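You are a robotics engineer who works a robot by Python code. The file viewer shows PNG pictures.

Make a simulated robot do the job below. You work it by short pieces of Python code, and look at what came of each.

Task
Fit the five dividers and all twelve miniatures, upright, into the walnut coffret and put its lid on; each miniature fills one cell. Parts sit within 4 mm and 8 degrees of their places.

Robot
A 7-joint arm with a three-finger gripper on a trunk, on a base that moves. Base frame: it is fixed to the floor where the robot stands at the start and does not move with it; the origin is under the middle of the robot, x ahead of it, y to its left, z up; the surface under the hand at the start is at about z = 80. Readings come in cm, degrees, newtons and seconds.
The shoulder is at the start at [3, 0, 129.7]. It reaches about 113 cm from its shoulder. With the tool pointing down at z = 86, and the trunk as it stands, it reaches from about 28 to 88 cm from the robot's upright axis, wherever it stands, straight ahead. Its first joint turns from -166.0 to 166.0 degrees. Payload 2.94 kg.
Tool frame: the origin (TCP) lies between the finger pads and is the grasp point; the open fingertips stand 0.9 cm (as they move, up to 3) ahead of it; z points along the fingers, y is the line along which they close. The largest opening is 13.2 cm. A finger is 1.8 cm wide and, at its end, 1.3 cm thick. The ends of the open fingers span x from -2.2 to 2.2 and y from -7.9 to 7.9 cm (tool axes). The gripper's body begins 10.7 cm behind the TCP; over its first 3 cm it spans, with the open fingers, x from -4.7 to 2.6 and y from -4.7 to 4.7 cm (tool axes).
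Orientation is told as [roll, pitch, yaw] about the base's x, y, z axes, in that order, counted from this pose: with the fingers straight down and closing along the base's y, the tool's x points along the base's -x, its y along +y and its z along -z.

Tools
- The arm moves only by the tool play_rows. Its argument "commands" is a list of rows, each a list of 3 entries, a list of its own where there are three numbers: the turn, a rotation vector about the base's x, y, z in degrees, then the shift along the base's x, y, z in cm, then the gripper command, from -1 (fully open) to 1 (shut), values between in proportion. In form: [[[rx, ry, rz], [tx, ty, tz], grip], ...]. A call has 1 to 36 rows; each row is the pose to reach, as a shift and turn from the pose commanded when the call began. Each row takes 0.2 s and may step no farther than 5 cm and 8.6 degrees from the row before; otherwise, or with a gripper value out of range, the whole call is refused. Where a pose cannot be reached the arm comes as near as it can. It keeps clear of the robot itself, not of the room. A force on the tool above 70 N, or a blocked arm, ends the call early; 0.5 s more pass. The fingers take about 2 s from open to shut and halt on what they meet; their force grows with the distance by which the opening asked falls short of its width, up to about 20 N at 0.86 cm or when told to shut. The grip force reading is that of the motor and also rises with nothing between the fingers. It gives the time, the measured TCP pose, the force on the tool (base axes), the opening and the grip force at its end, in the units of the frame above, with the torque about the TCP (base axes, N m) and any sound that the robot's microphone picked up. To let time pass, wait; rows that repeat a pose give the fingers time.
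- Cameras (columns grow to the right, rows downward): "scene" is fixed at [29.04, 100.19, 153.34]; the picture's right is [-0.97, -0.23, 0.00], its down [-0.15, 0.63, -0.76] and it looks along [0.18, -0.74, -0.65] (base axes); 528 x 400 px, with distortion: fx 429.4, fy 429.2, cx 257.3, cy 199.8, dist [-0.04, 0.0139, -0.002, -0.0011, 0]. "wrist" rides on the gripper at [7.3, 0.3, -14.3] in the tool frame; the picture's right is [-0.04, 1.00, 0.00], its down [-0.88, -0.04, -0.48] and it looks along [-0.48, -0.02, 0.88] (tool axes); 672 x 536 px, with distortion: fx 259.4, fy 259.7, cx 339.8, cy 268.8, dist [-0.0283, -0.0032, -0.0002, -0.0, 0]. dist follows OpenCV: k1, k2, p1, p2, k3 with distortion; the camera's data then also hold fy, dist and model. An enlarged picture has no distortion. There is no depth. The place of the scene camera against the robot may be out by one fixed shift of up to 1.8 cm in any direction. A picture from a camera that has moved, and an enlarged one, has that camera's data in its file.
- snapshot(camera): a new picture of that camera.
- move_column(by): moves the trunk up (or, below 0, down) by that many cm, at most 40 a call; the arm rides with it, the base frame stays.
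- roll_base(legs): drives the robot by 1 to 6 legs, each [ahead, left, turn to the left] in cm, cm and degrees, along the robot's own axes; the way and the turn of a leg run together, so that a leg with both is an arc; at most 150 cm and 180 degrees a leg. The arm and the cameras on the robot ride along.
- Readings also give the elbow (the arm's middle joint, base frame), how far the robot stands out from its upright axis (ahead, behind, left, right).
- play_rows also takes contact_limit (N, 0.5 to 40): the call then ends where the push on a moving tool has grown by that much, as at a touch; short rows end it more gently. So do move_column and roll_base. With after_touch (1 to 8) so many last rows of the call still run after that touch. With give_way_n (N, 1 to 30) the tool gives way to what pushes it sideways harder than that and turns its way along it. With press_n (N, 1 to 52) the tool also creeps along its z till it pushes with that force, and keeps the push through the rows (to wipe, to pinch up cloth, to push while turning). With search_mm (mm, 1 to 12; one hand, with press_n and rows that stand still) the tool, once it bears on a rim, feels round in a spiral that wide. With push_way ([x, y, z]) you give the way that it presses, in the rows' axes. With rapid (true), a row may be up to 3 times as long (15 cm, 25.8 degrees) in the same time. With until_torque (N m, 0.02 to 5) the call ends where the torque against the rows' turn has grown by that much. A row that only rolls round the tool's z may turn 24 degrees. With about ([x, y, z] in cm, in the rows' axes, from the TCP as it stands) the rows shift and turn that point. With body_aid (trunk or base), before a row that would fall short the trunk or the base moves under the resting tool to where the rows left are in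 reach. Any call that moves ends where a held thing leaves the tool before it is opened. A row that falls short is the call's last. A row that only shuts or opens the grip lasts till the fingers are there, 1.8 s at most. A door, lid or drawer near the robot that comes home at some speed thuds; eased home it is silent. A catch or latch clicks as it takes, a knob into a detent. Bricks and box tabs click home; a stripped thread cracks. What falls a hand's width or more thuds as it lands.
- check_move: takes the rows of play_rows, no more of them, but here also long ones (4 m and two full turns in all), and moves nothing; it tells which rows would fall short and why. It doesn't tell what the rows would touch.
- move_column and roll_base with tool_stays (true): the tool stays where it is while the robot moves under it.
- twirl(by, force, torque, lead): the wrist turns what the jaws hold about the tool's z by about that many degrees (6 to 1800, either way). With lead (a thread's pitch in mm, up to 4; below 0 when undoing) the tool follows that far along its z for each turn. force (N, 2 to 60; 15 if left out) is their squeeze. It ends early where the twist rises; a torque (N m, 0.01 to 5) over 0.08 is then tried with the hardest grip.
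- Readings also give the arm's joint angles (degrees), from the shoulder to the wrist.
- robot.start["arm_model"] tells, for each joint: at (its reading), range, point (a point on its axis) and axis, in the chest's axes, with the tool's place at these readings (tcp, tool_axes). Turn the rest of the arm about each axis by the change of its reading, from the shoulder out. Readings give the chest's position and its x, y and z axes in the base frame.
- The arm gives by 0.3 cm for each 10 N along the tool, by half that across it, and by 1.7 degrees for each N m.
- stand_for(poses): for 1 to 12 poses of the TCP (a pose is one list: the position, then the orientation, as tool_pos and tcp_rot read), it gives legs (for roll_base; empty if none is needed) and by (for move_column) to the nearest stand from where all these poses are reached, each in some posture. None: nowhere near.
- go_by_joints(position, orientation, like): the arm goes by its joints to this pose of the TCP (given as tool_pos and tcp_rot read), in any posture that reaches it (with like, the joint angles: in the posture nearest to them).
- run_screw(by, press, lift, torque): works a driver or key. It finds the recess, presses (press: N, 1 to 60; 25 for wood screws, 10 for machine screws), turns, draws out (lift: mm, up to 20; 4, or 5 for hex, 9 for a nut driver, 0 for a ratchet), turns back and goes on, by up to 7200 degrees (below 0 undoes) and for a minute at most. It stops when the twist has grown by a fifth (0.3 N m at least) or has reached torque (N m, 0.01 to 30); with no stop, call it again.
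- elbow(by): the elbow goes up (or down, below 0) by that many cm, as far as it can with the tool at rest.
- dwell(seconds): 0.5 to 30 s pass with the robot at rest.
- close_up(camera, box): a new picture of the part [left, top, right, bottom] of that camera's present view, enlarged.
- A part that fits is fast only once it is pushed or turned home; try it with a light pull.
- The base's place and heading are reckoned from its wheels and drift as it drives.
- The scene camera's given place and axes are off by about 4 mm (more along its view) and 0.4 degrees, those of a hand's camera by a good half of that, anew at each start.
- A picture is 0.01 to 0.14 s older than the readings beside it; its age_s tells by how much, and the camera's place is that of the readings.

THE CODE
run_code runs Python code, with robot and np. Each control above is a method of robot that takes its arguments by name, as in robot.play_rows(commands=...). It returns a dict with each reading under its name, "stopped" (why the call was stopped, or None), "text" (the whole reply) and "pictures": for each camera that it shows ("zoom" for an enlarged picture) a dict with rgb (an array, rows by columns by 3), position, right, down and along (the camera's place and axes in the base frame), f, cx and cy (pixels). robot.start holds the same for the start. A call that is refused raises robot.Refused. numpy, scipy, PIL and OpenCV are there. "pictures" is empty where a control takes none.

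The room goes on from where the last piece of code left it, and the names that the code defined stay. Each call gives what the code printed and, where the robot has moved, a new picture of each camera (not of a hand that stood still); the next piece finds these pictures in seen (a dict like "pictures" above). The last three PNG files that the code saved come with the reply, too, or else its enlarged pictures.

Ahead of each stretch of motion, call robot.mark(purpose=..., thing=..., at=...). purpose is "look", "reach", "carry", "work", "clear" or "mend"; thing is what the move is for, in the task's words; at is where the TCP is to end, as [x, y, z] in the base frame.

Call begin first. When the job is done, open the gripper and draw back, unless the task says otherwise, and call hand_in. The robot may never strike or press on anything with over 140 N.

Request:
begin()

```text
The code runs in /workdir/runs/start0.
time_s: 0.0
tool_pos: [50.94, -17.08, 108.81]
tcp_rot: [0.1, 0.1, 0.0]
ft_force: [0.3, -0.3, 0.7]
torque: [0.02, -0.01, 0.02]
finger_gap: 13.18
grasp_force: 0.0
joint angles: [19.8, 12.5, 26.6, 103.7, 0.1, 37.1, -19.8]
elbow: [23.9, -7.73, 166.15]
trunk travel left (down, up): [-36.0, 18.0]
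robot x, y, heading: [0.15, 0.17, 0.2]
stands out: [57.4, 27.0, 27.2, 27.0]
chest position: [0.56, -0.03, 129.53]
chest axes: [[1.0, 0.0, -0.0041], [0.0, 1.0, 0.0003], [0.0041, -0.0003, 1.0]]
at 0 s; pictures: scene, wrist
```

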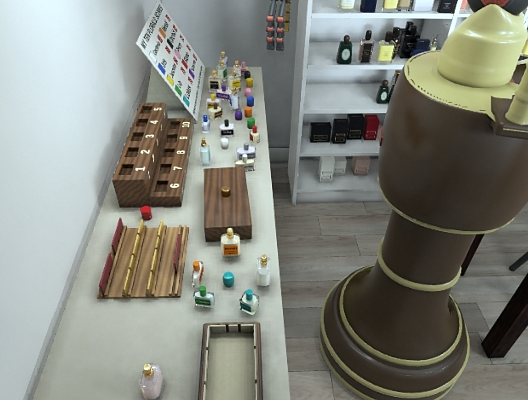

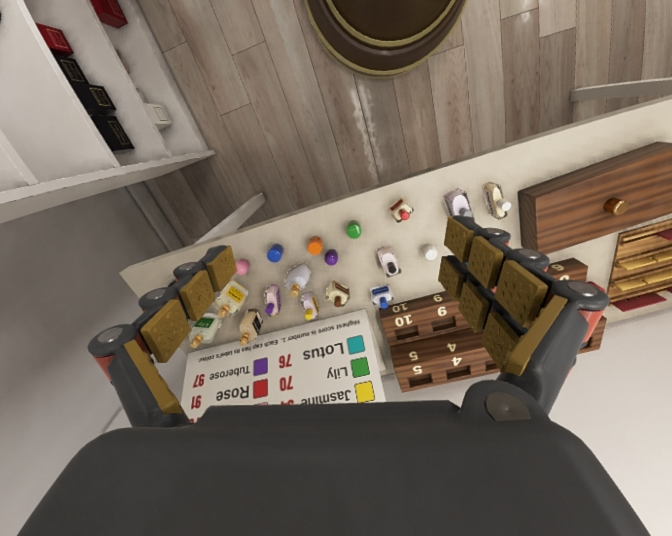

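```python
import json, os
from PIL import Image
print(robot.start.keys())
for k,v in robot.start.items():
    if k!='pictures': print(k, v)
for c,p in robot.start['pictures'].items():
    print(c,{k:v for k,v in p.items() if k!='rgb'})
r=robot.close_up(camera='scene',box=[80,200,300,400])
r=robot.close_up(camera='scene',box=[100,90,290,250])
r=robot.close_up(camera='scene',box=[130,0,290,130])
print(r['text'])
print({k:v for k,v in r['pictures']['zoom'].items() if k!='rgb'}, r['pictures']['zoom']['rgb'].shape)
print(os.getcwd(), os.listdir('.'))
```

```text
dict_keys(['stopped', 'text', 'time_s', 'tool_pos', 'tcp_rot', 'ft_force', 'torque', 'finger_gap', 'grasp_force', 'joint angles', 'elbow', 'trunk travel left (down, up)', 'robot x, y, heading', 'stands out', 'chest position', 'chest axes', 'pictures', 'arm_model'])
stopped None
text time_s: 0.0
tool_pos: [50.94, -17.08, 108.81]
tcp_rot: [0.1, 0.1, 0.0]
ft_force: [0.3, -0.3, 0.7]
torque: [0.02, -0.01, 0.02]
finger_gap: 13.18
grasp_force: 0.0
joint angles: [19.8, 12.5, 26.6, 103.7, 0.1, 37.1, -19.8]
elbow: [23.9, -7.73, 166.15]
trunk travel left (down, up): [-36.0, 18.0]
robot x, y, heading: [0.15, 0.17, 0.2]
stands out: [57.4, 27.0, 27.2, 27.0]
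chest position: [0.56, -0.03, 129.53]
chest axes: [[1.0, 0.0, -0.0041], [0.0, 1.0, 0.0003], [0.0041, -0.0003, 1.0]]
time_s 0.0
tool_pos [50.94, -17.08, 108.81]
tcp_rot [0.1, 0.1, 0.0]
ft_force [0.3, -0.3, 0.7]
torque [0.02, -0.01, 0.02]
finger_gap 13.18
grasp_force 0.0
joint angles [19.8, 12.5, 26.6, 103.7, 0.1, 37.1, -19.8]
elbow [23.9, -7.73, 166.15]
trunk travel left (down, up) [-36.0, 18.0]
robot x, y, heading [0.15, 0.17, 0.2]
stands out [57.4, 27.0, 27.2, 27.0]
chest position [0.56, -0.03, 129.53]
chest axes [[1.0, 0.0, -0.0041], [0.0, 1.0, 0.0003], [0.0041, -0.0003, 1.0]]
arm_model {'at': [19.78, 12.5, 26.56, 103.69, 0.09, 37.1, -19.85], 'range': [[-164.0, 164.0], [-84.0, 118.0], [-26.0, 95.0], [2.0, 147.0], [-164.0, 164.0], [-115.0, 115.0], [-172.0, 172.0]], 'point': [[2.54, 0.04, -17.68], [2.46, 0.04, 0.12], [6.93, -1.59, 21.97], [23.16, -7.44, 36.78], [33.83, -11.27, 28.83], [49.92, -17.02, 6.55], [49.97, -17.03, -0.44]], 'axis': [[0.0041, -0.0003, -1.0], [0.3383, 0.941, 0.0011], [0.3383, 0.941, 0.0011], [0.3383, 0.941, 0.0011], [0.573, -0.2051, -0.7935], [0.3395, 0.9406, 0.0021], [0.0071, -0.0004, -1.0]], 'slides': [False, False, False, False, False, False, False], 'tcp': [50.11, -17.04, -20.24], 'tool_axes': [[-1.0, 0.0, -0.0071], [0.0, 1.0, -0.0004], [0.0071, -0.0004, -1.0]]}
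scene {'position': array([ 29.04, 100.19, 153.34]), 'right': array([-0.9722, -0.2341,  0.    ]), 'down': array([-0.1516,  0.6297, -0.7619]), 'along': array([ 0.1784, -0.7407, -0.6477]), 'f': 429.4, 'cx': 257.3, 'cy': 199.8, 'fy': 429.2, 'dist': array([-0.04  ,  0.0139, -0.002 , -0.0011,  0.    ]), 'model': 'radial', 'age_s': 0.071}
wrist {'position': array([ 43.72, -16.65, 123.23]), 'right': array([ 4.370e-02,  9.991e-01, -1.000e-04]), 'down': array([ 0.8785, -0.0384,  0.4761]), 'along': array([ 0.4756, -0.0208, -0.8795]), 'f': 259.4, 'cx': 339.8, 'cy': 268.8, 'fy': 259.7, 'dist': array([-0.0283, -0.0032, -0.0002, -0.    ,  0.    ]), 'model': 'radial', 'age_s': 0.044}
3.04 times; it has an f, cx and cy of its own
{'position': array([ 29.04, 100.19, 153.34]), 'right': array([-0.9722, -0.2341,  0.    ]), 'down': array([-0.1516,  0.6297, -0.7619]), 'along': array([ 0.1784, -0.7407, -0.6477]), 'f': 1303.3, 'cx': 408.5, 'cy': 611.0, 'age_s': 0.071} (399, 528, 3)
/workdir/runs/start0 ['now.json', '.link', '.new', '.mark', '.shown', 'printed.txt', 'pics']
at 0 s; pictures: 002_zoom.png, 003_zoom.png, 004_zoom.png
```

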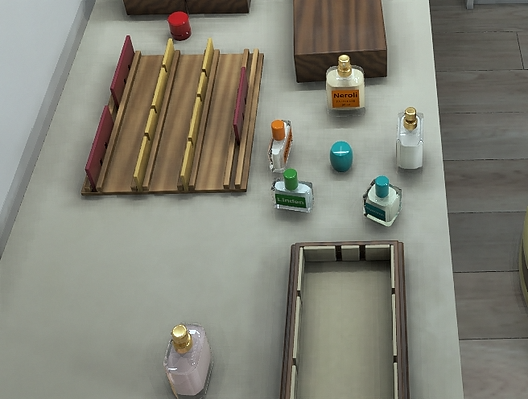

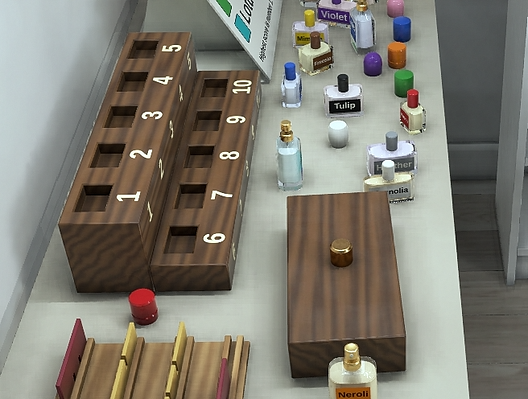

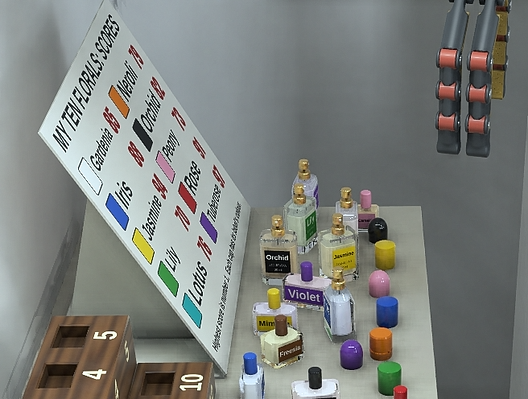

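```python
import cv2
from scipy.spatial.transform import Rotation as R
def ray(cam,u,v):
    f=cam['f']; fy=cam.get('fy',f)
    if 'dist' in cam and cam['dist'] is not None:
        K=np.array([[f,0,cam['cx']],[0,fy,cam['cy']],[0,0,1.]])
        x,y=cv2.undistortPoints(np.array([[[u,v]]],float),K,np.array(cam['dist'],float))[0,0]
    else:
        x=(u-cam['cx'])/f; y=(v-cam['cy'])/fy
    d=x*np.array(cam['right'])+y*np.array(cam['down'])+np.array(cam['along'])
    return np.array(cam['position'],float), d/np.linalg.norm(d)
def hit(cam,u,v,z):
    o,d=ray(cam,u,v); return o+d*(z-o[2])/d[2]
def proj(cam,P):
    P=np.atleast_2d(np.array(P,float))-np.array(cam['position'])
    X=np.stack([P@cam['right'],P@cam['down'],P@cam['along']],1)
    f=cam['f']; fy=cam.get('fy',f)
    x=X[:,0]/X[:,2]; y=X[:,1]/X[:,2]
    if 'dist' in cam and cam['dist'] is not None:
        k1,k2,p1,p2,k3=cam['dist']; r2=x*x+y*y; k=1+k1*r2+k2*r2*r2+k3*r2**3
        x,y=x*k+2*p1*x*y+p2*(r2+2*x*x), y*k+p1*(r2+2*y*y)+2*p2*x*y
    return np.stack([f*x+cam['cx'],fy*y+cam['cy']],1)
def tri(obs):
    A=np.zeros((3,3));b=np.zeros(3);rs=[]
    for cam,u,v in obs:
        o,d=ray(cam,u,v);M=np.eye(3)-np.outer(d,d);A+=M;b+=M@o;rs.append((o,M))
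    p=np.linalg.solve(A,b)
    return p,[round(float(np.linalg.norm(M@(p-o))),2) for o,M in rs]
def save(img,name,scale=1):
    im=Image.fromarray(np.asarray(img).astype(np.uint8))
    if scale!=1: im=im.resize((int(im.width*scale),int(im.height*scale)),Image.LANCZOS)
    im.save(name)
S0=robot.start['pictures']['scene']; W0=robot.start['pictures']['wrist']
Z={}
def zoom(name,camera,box):
    Z[name]=robot.close_up(camera=camera,box=box)['pictures']['zoom']; return Z[name]
np.set_printoptions(precision=2,suppress=True)
for n,(u,v) in dict(rack1=(98,298),rack2=(181,298),rack3=(183,228),cofA=(204,323),cofB=(260,323),cofC=(262,399),lidA=(205,241),lidB=(252,240),edge1=(262,67),edge2=(289,399)).items():
    print(n,hit(S0,u,v,80))
a=zoom('s_rack','scene',[90,205,200,305])
b=zoom('s_cof','scene',[180,310,290,400])
c=zoom('s_min1','scene',[180,225,290,320])
for n in ['s_rack','s_cof','s_min1']:
    print(Z[n]['rgb'].shape); save(Z[n]['rgb'],n+'.png',2)
```

```text
rack1 [74.14 54.96 80.  ]
rack2 [57.28 50.79 80.  ]
rack3 [64.44 30.97 80.  ]
cofA [50.66 55.4  80.  ]
cofB [39.9 52.8 80. ]
cofC [36.06 67.52 80.  ]
lidA [57.76 33.9  80.  ]
lidB [47.01 30.96 80.  ]
edge1 [ 67.29 -67.07  80.  ]
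edge2 [31.55 66.44 80.  ]
(399, 528, 3)
(399, 528, 3)
(399, 528, 3)
at 0 s; pictures: s_rack.png, s_cof.png, s_min1.png
```

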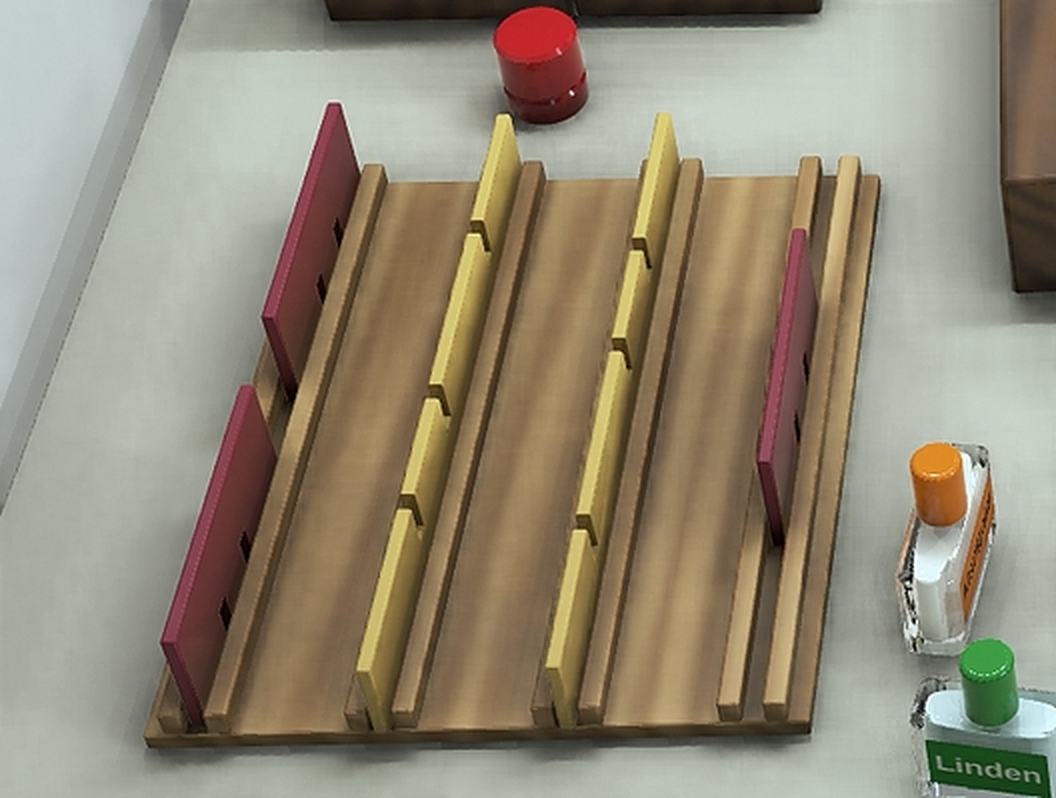

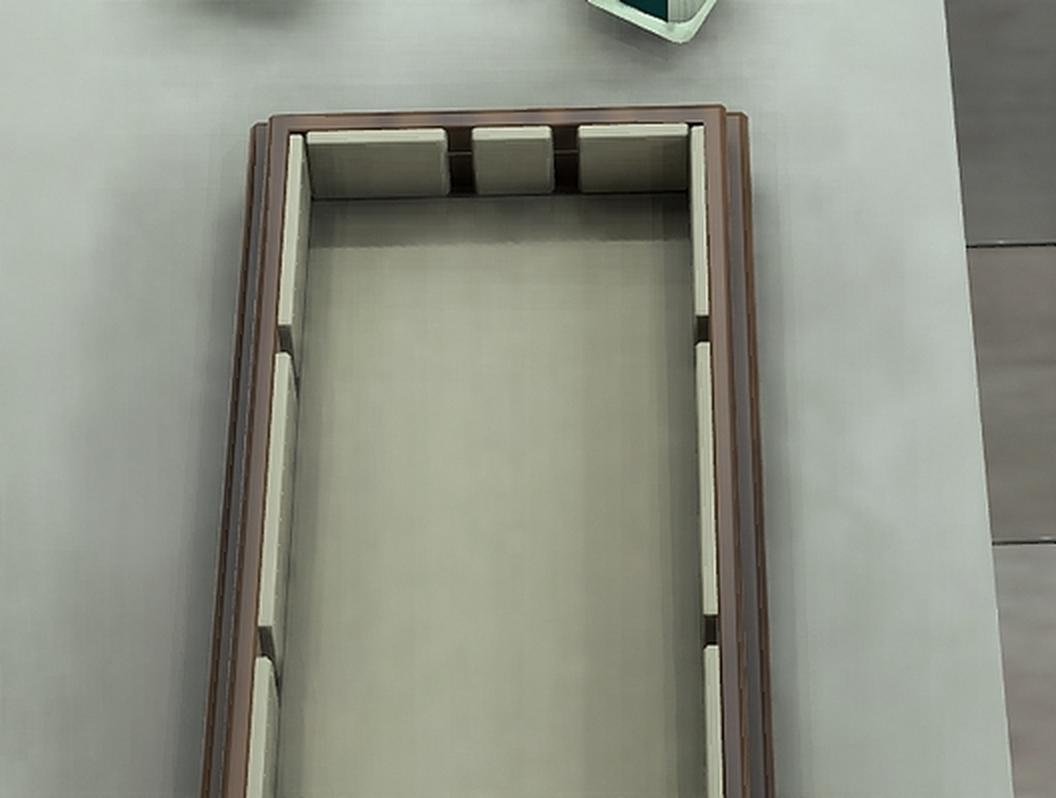

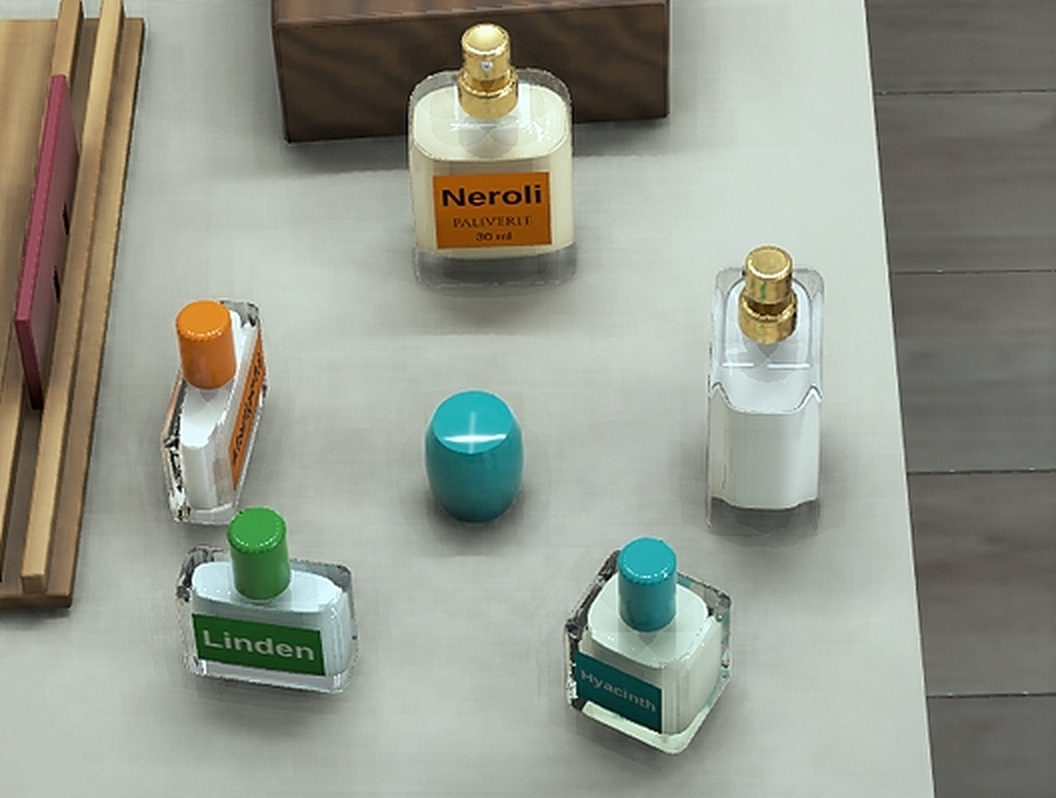

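```python
zoom('w_a','wrist',[180,200,330,360]); zoom('w_b','wrist',[290,190,440,330]); zoom('w_c','wrist',[400,150,540,270])
for n in ['w_a','w_b','w_c']:
    print(Z[n]['rgb'].shape, Z[n]['f']); save(Z[n]['rgb'],n+'.png',1.6)
```

```text
(538, 672, 3) 859.7
(538, 672, 3) 990.4
(538, 672, 3) 1132.8
at 0 s; pictures: w_a.png, w_b.png, w_c.png
```

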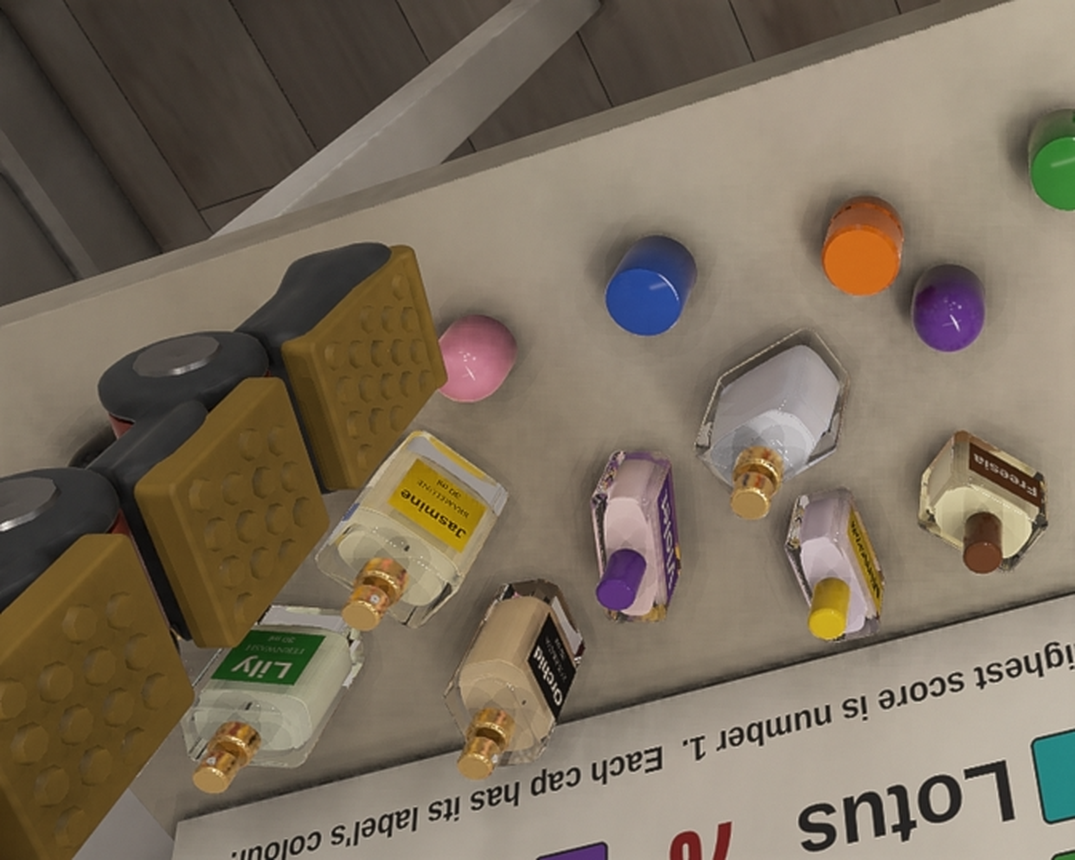

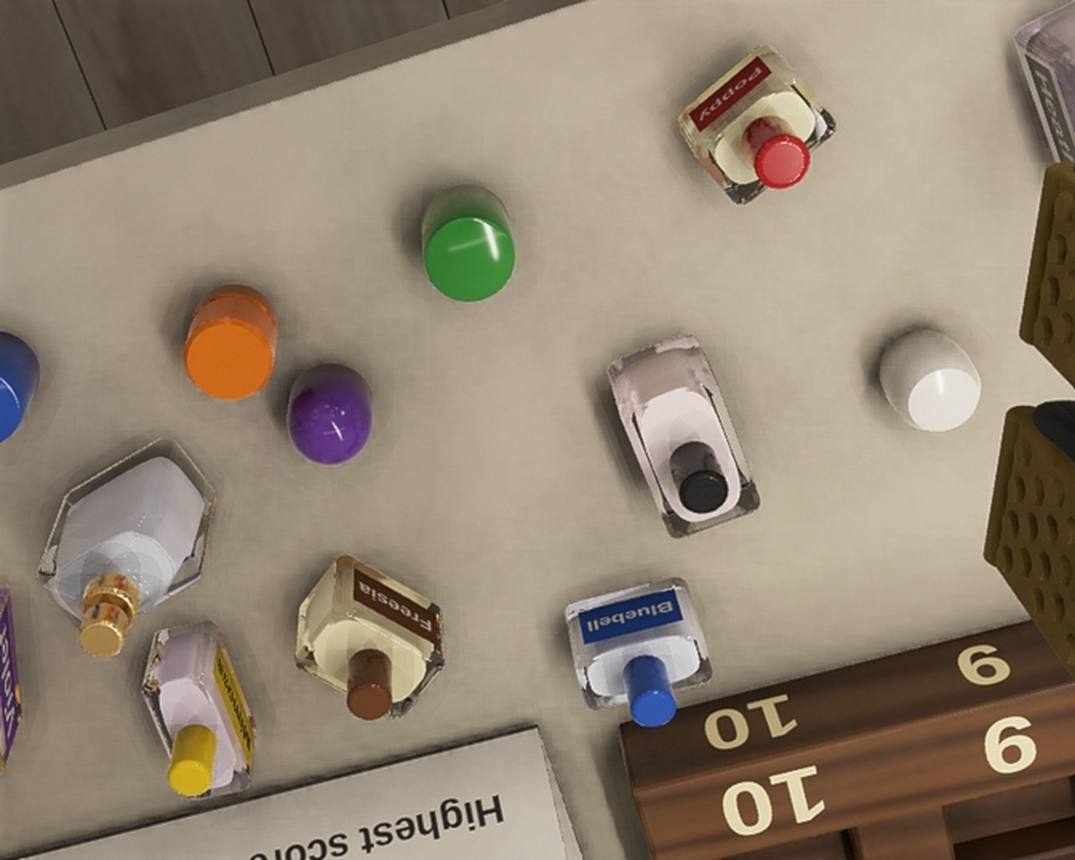

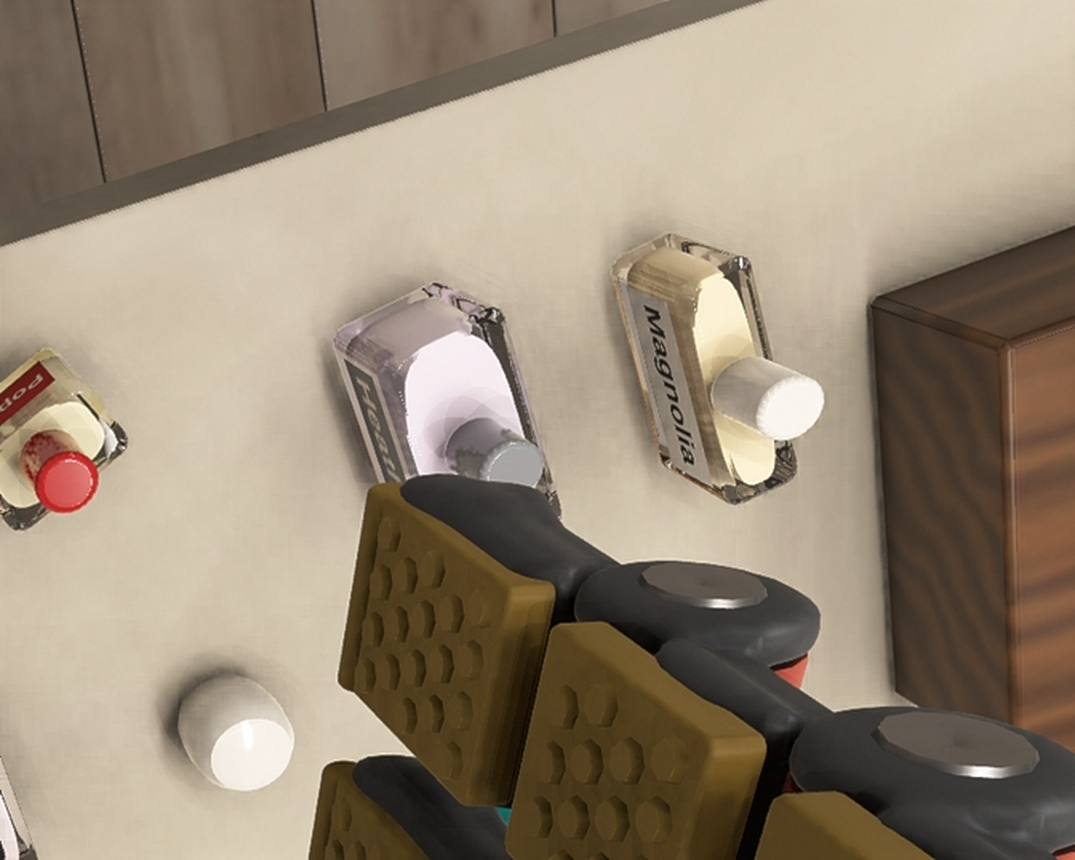

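```python
zoom('s_a','scene',[190,45,278,112]); zoom('s_b','scene',[185,105,275,175]); zoom('s_lid','scene',[175,155,290,245])
for n in ['s_a','s_b','s_lid']:
    print(Z[n]['rgb'].shape, Z[n]['f']); save(Z[n]['rgb'],n+'.png',2)
```

```text
(399, 528, 3) 2539.0
(399, 528, 3) 2443.0
(399, 528, 3) 1900.6
at 0 s; pictures: s_a.png, s_b.png, s_lid.png
```

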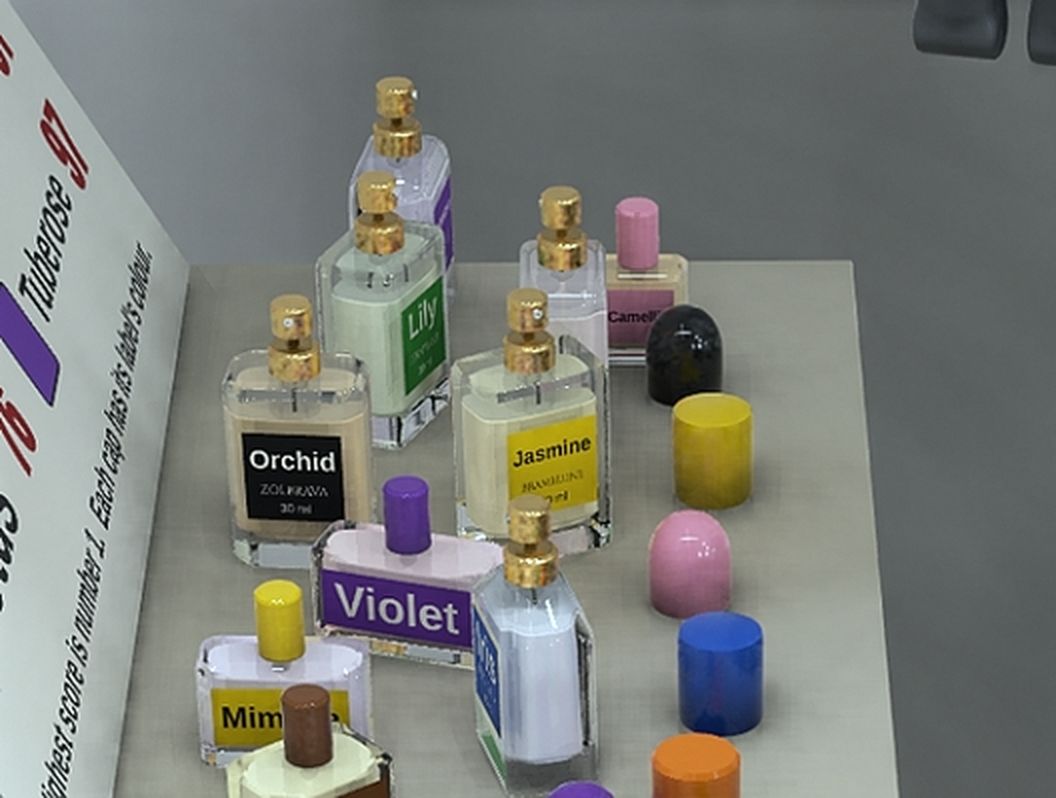

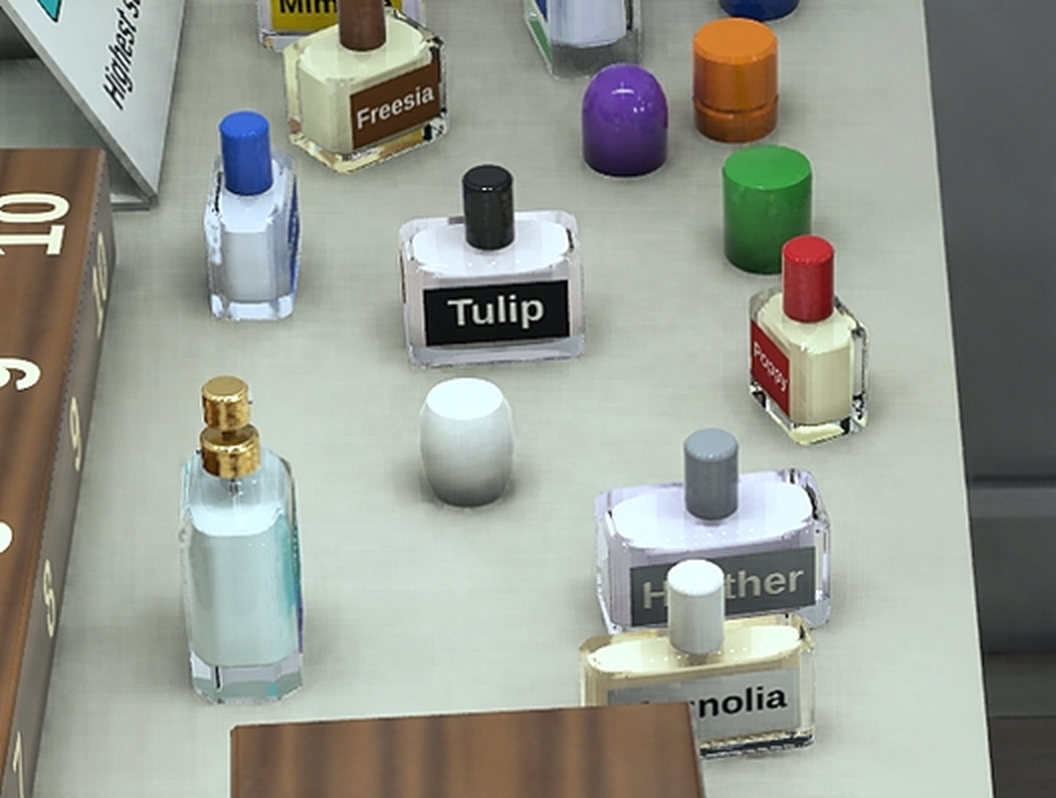

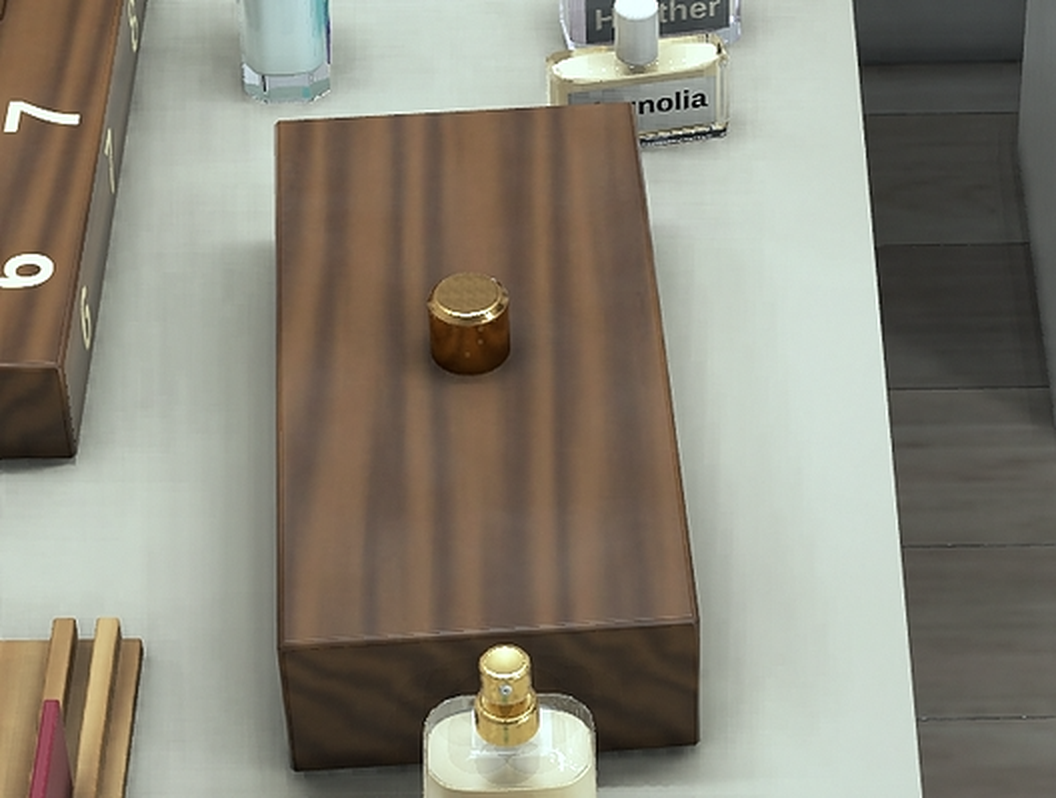

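```python
def zz(n,u,v,s): return (Z[n],(u+0.5)/s-0.5,(v+0.5)/s-0.5)
obs=dict(
 Violet=[zz('s_a',406,485,2),zz('w_a',615,593,1.6)],
 Mimosa=[zz('s_a',278,590,2),zz('w_b',188,777,1.6)],
 Freesia=[zz('s_a',306,695,2),zz('w_b',369,701,1.6)],
 Bluebell=[zz('s_b',244,123,2),zz('w_b',652,706,1.6)],
 Tulip=[zz('s_b',487,177,2),zz('w_b',703,492,1.6)],
 Poppy=[zz('s_b',808,249,2),zz('w_b',782,162,1.6)],
 Heather=[zz('s_b',711,443,2),zz('w_c',512,464,1.6)],
 Magnolia=[zz('s_b',696,574,2),zz('w_c',791,407,1.6)],
 lidcorner_top=[zz('s_lid',634,103,2),zz('w_c',1005,345,1.6)],
 greencap=[zz('s_b',767,167,2),zz('w_b',469,259,1.6)],
 standcorner=[zz('s_b',104,149,2),zz('w_b',634,790,1.6)],
 signcorner=[zz('s_b',152,200,2),zz('w_b',539,727,1.6)],
)
for k,o in obs.items(): print(k,*tri(o))
print('lid bottom corner from wrist',hit(*zz('w_c',872,303,1.6),80))
zc=85.6
for k,o in dict(Osm=zz('s_min1',203,317,2),Linden=zz('s_min1',257,527,2),Hya=zz('s_min1',647,558,2),Cam=zz('s_a',637,205,2)).items(): print(k,hit(*o,zc))
for z in (82.5,83,83.5):
  print('z',z)
  for k,p in dict(g1=[(366,672),(406,512),(411,502),(435,400),(438,390),(474,236),(478,225),(503,116)],g2=[(555,668),(582,533),(585,520),(619,353),(621,342),(637,253),(640,241),(664,114)],r1=[(170,641),(247,387)],r2=[(268,319),(334,103)],r3=[(765,461),(799,231)]).items():
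    P=np.array([hit(*zz('s_rack',u,v,2),z) for u,v in p]); print(k,P[0],P[-1],np.linalg.norm(P-P[0],axis=1))
  P=np.array([hit(*zz('s_cof',u,v,2),z) for u,v in [(305,132),(445,129),(473,128),(550,127),(580,126),(688,124)]]); print('cof end',P[0],P[-1],np.linalg.norm(P-P[0],axis=1))
  P=np.array([hit(*zz('s_cof',u,v,2),z) for u,v in [(305,135),(291,323),(290,353),(273,625),(271,658)]]); print('cof side',P[0],P[-1],np.linalg.norm(P-P[0],axis=1))
```

```text
Violet [ 71.65 -30.29  87.64] [0.82, 0.82]
Mimosa [ 73.38 -23.59  87.39] [0.81, 0.81]
Freesia [ 70.88 -18.21  87.3 ] [0.73, 0.73]
Bluebell [ 71.6  -10.19  87.06] [0.74, 0.74]
Tulip [64.5  -9.13 87.13] [0.59, 0.59]
Poppy [55.5  -7.77 87.17] [0.4, 0.4]
Heather [55.66  1.4  86.9 ] [0.46, 0.46]
Magnolia [54.67  6.84 86.82] [0.39, 0.39]
lidcorner_top [53.68 11.16 86.27] [0.32, 0.32]
greencap [ 58.41 -15.04  85.11] [0.46, 0.46]
standcorner [ 75.84 -10.37  85.58] [0.74, 0.74]
signcorner [ 75.66 -13.    82.54] [0.76, 0.76]
lid bottom corner from wrist [53.86 12.37 80.  ]
Osm [55.34 45.41 85.6 ]
Linden [51.9  51.27 85.6 ]
Hya [42.76 49.99 85.6 ]
Cam [ 72.64 -57.19  85.6 ]
z 82.5
g1 [68.4  53.22 82.5 ] [74.1  32.95 82.5 ] [ 0.    5.36  5.71  9.42  9.8  15.89 16.34 21.06]
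g2 [63.7  51.96 82.5 ] [69.35 31.71 82.5 ] [ 0.    4.5   4.95 11.08 11.5  15.06 15.55 21.02]
r1 [73.83 53.5  82.5 ] [76.24 44.92 82.5 ] [0.   8.91]
r2 [76.94 42.4  82.5 ] [79.4  33.62 82.5 ] [0.   9.11]
r3 [61.08 44.08 82.5 ] [63.46 35.49 82.5 ] [0.   8.92]
cof end [48.81 57.1  82.5 ] [40.73 54.95 82.5 ] [0.   3.05 3.66 5.34 6.   8.36]
cof side [48.78 57.18 82.5 ] [45.73 68.43 82.5 ] [ 0.    4.51  5.19 11.   11.66]
z 83
g1 [68.12 53.55 83.  ] [73.78 33.42 83.  ] [ 0.    5.32  5.67  9.35  9.73 15.78 16.23 20.91]
g2 [63.46 52.3  83.  ] [69.06 32.2  83.  ] [ 0.    4.47  4.92 11.   11.42 14.95 15.44 20.87]
r1 [73.51 53.83 83.  ] [75.91 45.31 83.  ] [0.   8.85]
r2 [76.61 42.81 83.  ] [79.04 34.09 83.  ] [0.   9.05]
r3 [60.85 44.48 83.  ] [63.22 35.95 83.  ] [0.   8.85]
cof end [48.67 57.41 83.  ] [40.65 55.27 83.  ] [0.   3.03 3.64 5.31 5.96 8.3 ]
cof side [48.64 57.48 83.  ] [45.61 68.65 83.  ] [ 0.    4.47  5.15 10.92 11.58]
z 83.5
g1 [67.84 53.89 83.5 ] [73.46 33.9  83.5 ] [ 0.    5.29  5.63  9.29  9.66 15.66 16.11 20.76]
g2 [63.21 52.64 83.5 ] [68.78 32.68 83.5 ] [ 0.    4.44  4.88 10.92 11.34 14.84 15.33 20.72]
r1 [73.2  54.16 83.5 ] [75.58 45.7  83.5 ] [0.   8.78]
r2 [76.27 43.21 83.5 ] [78.69 34.56 83.5 ] [0.   8.98]
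r3 [60.62 44.87 83.5 ] [62.98 36.4  83.5 ] [0.   8.79]
cof end [48.53 57.71 83.5 ] [40.57 55.59 83.5 ] [0.   3.01 3.61 5.27 5.91 8.24]
cof side [48.5  57.78 83.5 ] [45.49 68.87 83.5 ] [ 0.    4.44  5.12 10.84 11.49]
at 0 s; pictures: none, as the robot has not moved
```

```python
for n,(u,v,z) in dict(leg1=(573,92,0),leg2=(260,198,0),e1=(121,272,81),e2=(400,186,81),e3=(670,101,81),shelf=(214,153,0)).items():
    p=hit(W0,u,v,z); print(n,p,'n=',p[0]*0.966+p[1]*0.259)
poses=[[72,-55,86,0,0,0],[39,77,86,0,0,15],[75,50,84,0,0,-75],[78,38,84,0,0,-75],[55,6,86,0,0,0],[43,65,105,0,0,15]]
print(robot.stand_for(poses=poses)['text'])
import inspect
print([m for m in dir(robot) if not m.startswith('_')])
```

```text
leg1 [32.65 79.13  0.  ] n= 52.034418192507324
leg2 [ 70.74 -55.59   0.  ] n= 53.940870405264945
e1 [ 65.44 -59.38  81.  ] n= 47.83050700527743
e2 [52.09 -7.47 81.  ] n= 48.38279152321094
e3 [40.75 31.98 81.  ] n= 47.6512794589734
shelf [ 50.17 -72.31   0.  ] n= 29.736199893832932
legs: [[22.5, 7.5, 0.0]]
by: -10.0
['Refused', 'start']
at 0 s; pictures: scene, wrist
```

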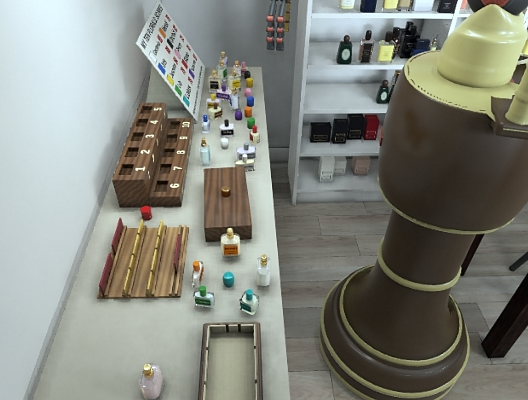

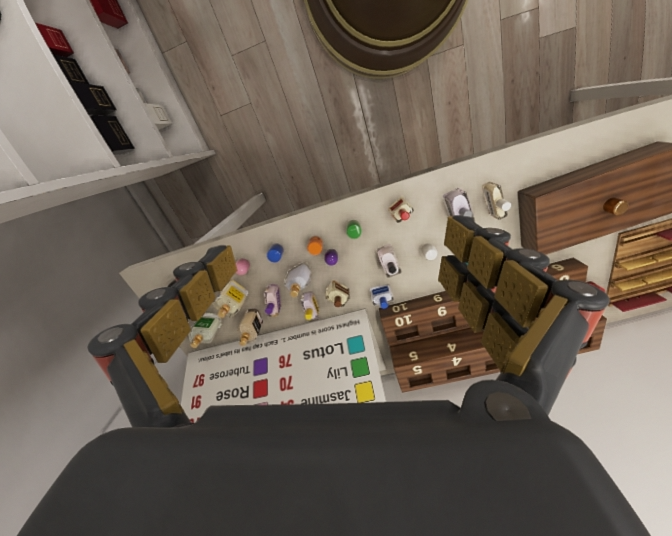

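```python
p0=np.array(robot.start['tool_pos'])
for z in (84,90,97,105):
  for rad in (80,83,86,89):
    a=np.radians(-45); t=np.array([rad*np.cos(a),rad*np.sin(a),z])-p0
    r=robot.check_move(commands=[[[0,0,0],t.tolist(),-1]])
    print(z,rad,r['text'][:200].replace('\n',' | '))
```

```text
84 80 every row is in reach
84 83 every row is in reach
84 86 every row is in reach
84 89 would fall short: row 1 (row 1: the arm is stretched; short by 2.6 cm and 0.0 degrees; no clear posture reaches the last pose from here; it does with the base 7.1 cm ahead and -7.1 to the left; it doe
90 80 every row is in reach
90 83 every row is in reach
90 86 every row is in reach
90 89 would fall short: row 1 (row 1: the arm is stretched; short by 1.3 cm and 0.0 degrees; no clear posture reaches the last pose from here; it does with the base 7.1 cm ahead and -7.1 to the left; it doe
97 80 every row is in reach
97 83 every row is in reach
97 86 every row is in reach
97 89 would fall short: row 1 (row 1: the arm is stretched; short by 0.5 cm and 0.0 degrees; no clear posture reaches the last pose from here; it does with the base 10.0 cm ahead and 0.0 to the left; it doe
105 80 every row is in reach
105 83 every row is in reach
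105 86 every row is in reach
105 89 would fall short: row 1 (row 1: the arm is stretched; short by 0.3 cm and 0.0 degrees; no clear posture reaches the last pose from here; it does with the base 10.0 cm ahead and 0.0 to the left; it doe
at 0 s; pictures: scene, wrist
```

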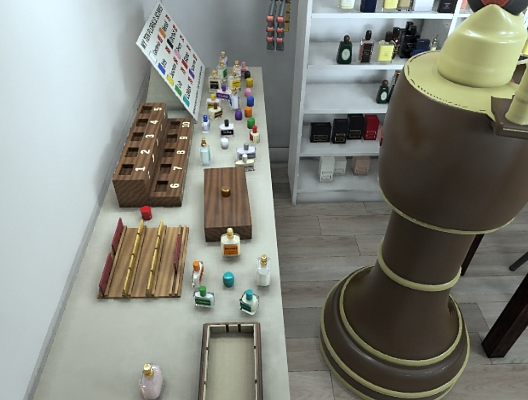

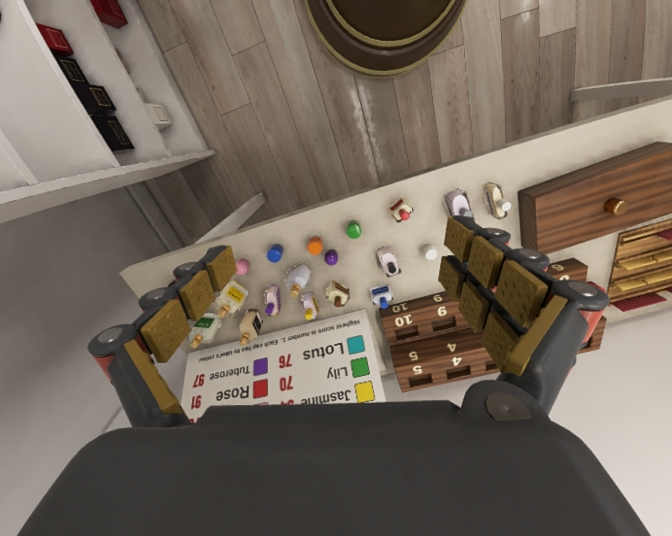

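```python
R0=np.diag([-1.,1,-1])
def Rm(rot): return R.from_euler('xyz',rot,degrees=True).as_matrix()@R0
ST={'last':robot.start}
LOG=[]
def upd(r):
    if 'tool_pos' in r: ST['last']=r
    return r
def brief(r):
    print({k:r.get(k) for k in ['stopped','time_s','tool_pos','tcp_rot','ft_force','torque','finger_gap','grasp_force','joint angles']})
    extra=[l for l in r['text'].split('\n') if not any(l.startswith(k) for k in ['time_s','tool_pos','tcp_rot','ft_force','torque','finger_gap','grasp_force','joint angles','elbow','trunk travel','robot x','stands out','chest'])]
    if extra: print('  ',extra)
V={}
def view(name,camera='wrist'):
    r=robot.snapshot(camera=camera); c=dict(r['pictures'][camera]); c['tcp']=np.array(ST['last']['tool_pos']); c['rot']=np.array(ST['last']['tcp_rot']); V[name]=c; return c
robot.mark(purpose='reach',thing='long divider (roll to a stand that reaches all parts)',at=[65,-14,108.8])
r=upd(robot.roll_base(legs=[[14,3,0]])); print(r['text'])
c=view('v1'); print({k:v for k,v in c.items() if k!='rgb'})
```

```text
time_s: 2.3
tool_pos: [65.19, -14.31, 108.68]
tcp_rot: [0.1, 0.2, -0.1]
ft_force: [-0.7, 0.2, 0.1]
torque: [0.03, 0.03, 0.0]
finger_gap: 13.18
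grasp_force: 0.0
joint angles: [19.7, 12.6, 26.5, 103.6, 0.1, 37.2, -19.8]
elbow: [37.8, -4.47, 166.15]
trunk travel left (down, up): [-36.0, 18.0]
robot x, y, heading: [14.31, 2.88, -0.3]
stands out: [57.5, 29.3, 27.2, 27.0]
chest position: [14.61, 2.97, 129.51]
chest axes: [[1.0, -0.0022, -0.0047], [0.0022, 1.0, 0.0003], [0.0047, -0.0003, 1.0]]
{'position': array([ 57.78, -13.73, 123.13]), 'right': array([0.04, 1.  , 0.  ]), 'down': array([ 0.88, -0.04,  0.47]), 'along': array([ 0.47, -0.02, -0.88]), 'f': 259.4, 'cx': 339.8, 'cy': 268.8, 'fy': 259.7, 'dist': array([-0.03, -0.  , -0.  , -0.  ,  0.  ]), 'model': 'radial', 'age_s': 0.039, 'tcp': array([ 65.19, -14.31, 108.68]), 'rot': array([ 0.1,  0.2, -0.1])}
at 2 s; pictures: scene, wrist
```

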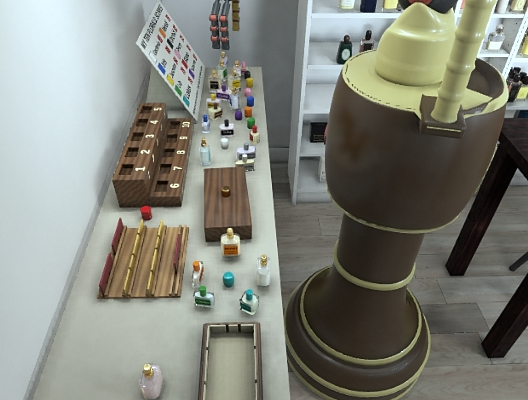

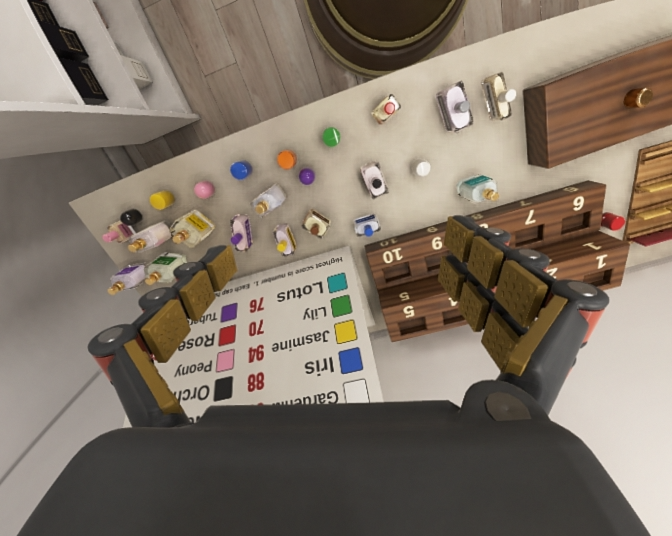

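```python
def zoomat(name,P,camera='wrist',cam=None,w=112):
    cam=cam or robot.snapshot(camera=camera)['pictures'][camera]
    u,v=proj(cam,P)[0] if len(P)==3 else P
    H,Wd=cam['rgb'].shape[:2]; h=w*H/Wd
    l=float(np.clip(u-w/2,0,Wd-w)); t=float(np.clip(v-h/2,0,H-h))
    z=dict(robot.close_up(camera=camera,box=[round(l),round(t),round(l+w),round(t+h)])['pictures']['zoom'])
    z['tcp']=np.array(ST['last']['tool_pos']); z['rot']=np.array(ST['last']['tcp_rot']); z['camera']=camera
    Z[name]=z; return z
for n,p in dict(a=(478,103),b=(378,143),c=(338,222),d=(262,232),e=(140,232)).items():
    z=zoomat('v1_'+n,p,cam=V['v1'],w=112 if n!='b' else 140); print(n,z['f'],z['rgb'].shape,z['position'].tolist(),z['along'].tolist())
def sheet(names,fn,cols=2,scale=1):
    ims=[(Z[n]['rgb'] if isinstance(n,str) else n) for n in names]
    h=max(i.shape[0] for i in ims); w=max(i.shape[1] for i in ims); rows=-(-len(ims)//cols)
    M=np.zeros((h*rows,w*cols,3),np.uint8)
    for k,i in enumerate(ims): M[(k//cols)*h:(k//cols)*h+i.shape[0],(k%cols)*w:(k%cols)*w+i.shape[1]]=i
    save(M,fn,scale)
sheet(['v1_a','v1_b','v1_c','v1_d'],'m1.png'); save(Z['v1_e']['rgb'],'m2.png',1.5)
```

```text
a 1420.6 (538, 672, 3) [57.78, -13.73, 123.13] [0.473, -0.0207, -0.8808]
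b 1207.6 (538, 672, 3) [57.78, -13.73, 123.13] [0.473, -0.0207, -0.8808]
c 1543.5 (538, 672, 3) [57.78, -13.73, 123.13] [0.473, -0.0207, -0.8808]
d 1533.6 (538, 672, 3) [57.78, -13.73, 123.13] [0.473, -0.0207, -0.8808]
e 1447.0 (538, 672, 3) [57.78, -13.73, 123.13] [0.473, -0.0207, -0.8808]
at 2 s; pictures: m1.png, m2.png
```

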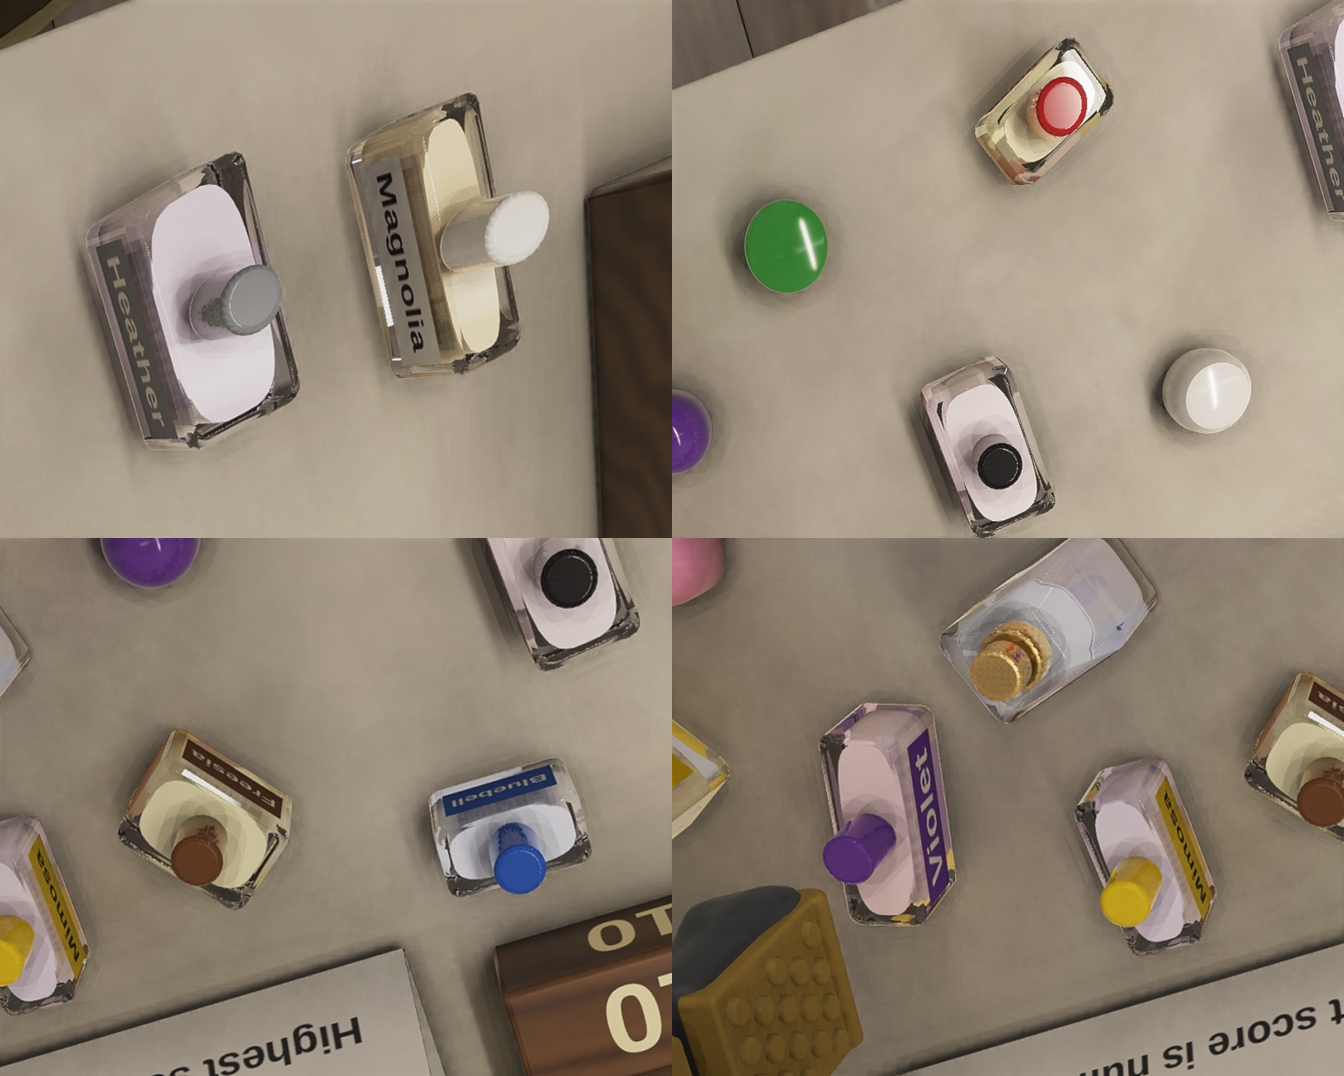

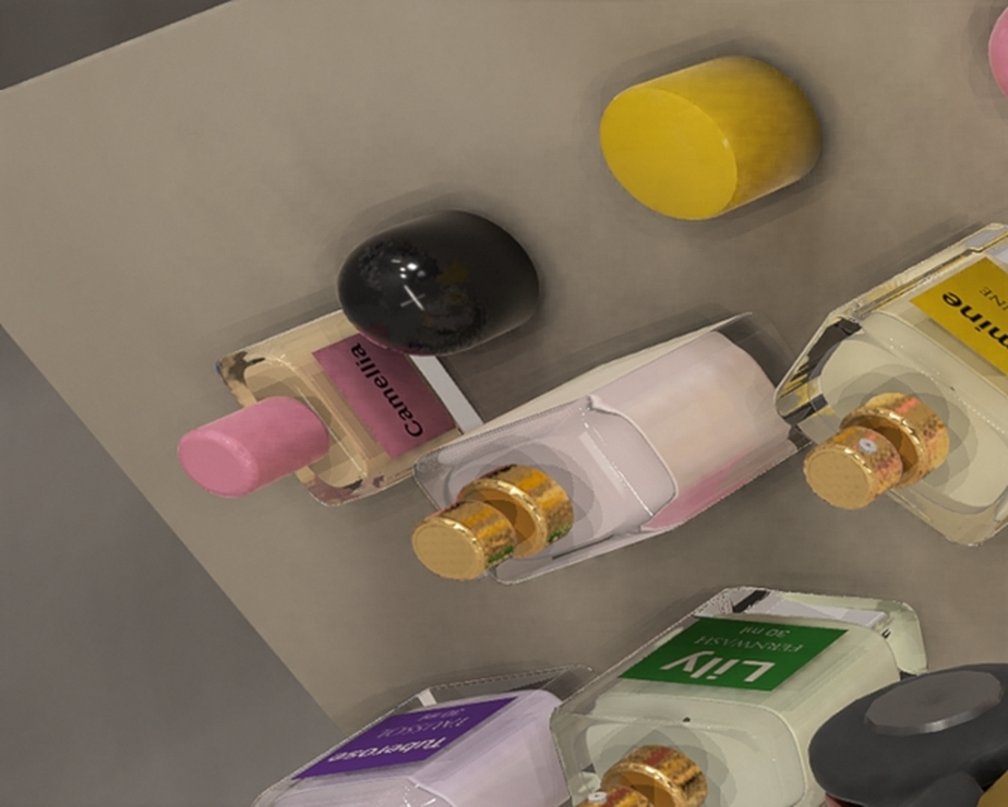

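```python
o1=dict(Heather=(Z['v1_a'],252,299),Magnolia=(Z['v1_a'],517,228),Poppy=(Z['v1_b'],1062-672,106),Tulip=(Z['v1_b'],999-672,466),Freesia=(Z['v1_c'],197,860-538),Bluebell=(Z['v1_c'],520,869-538),Violet=(Z['v1_d'],849-672,860-538),Mimosa=(Z['v1_d'],1125-672,902-538),
 signcorner=(Z['v1_c'],405,949-538),greencap=(Z['v1_b'],787-672,246))
for k,o in o1.items(): print(k,*tri([obs[k][1],o]))
print('lid bottom corner',*tri([zz('w_c',872,303,1.6),(Z['v1_a'],587,197)]))
```

```text
Heather [55.69  2.13 85.29] [0.02, 0.02]
Magnolia [54.63  7.58 85.56] [0.02, 0.02]
Poppy [55.57 -7.41 85.63] [0.03, 0.03]
Tulip [64.68 -8.84 85.59] [0.03, 0.03]
Freesia [ 71.22 -18.19  85.58] [0.04, 0.04]
Bluebell [71.9  -9.91 85.4 ] [0.04, 0.04]
Violet [ 72.36 -30.9   85.32] [0.04, 0.04]
Mimosa [ 73.81 -23.75  85.53] [0.06, 0.06]
signcorner [ 75.93 -12.82  80.92] [0.04, 0.04]
greencap [ 58.57 -14.93  83.33] [0.05, 0.05]
lid bottom corner [53.67 11.82 80.82] [0.01, 0.01]
at 2 s; pictures: none, as the robot has not moved
```

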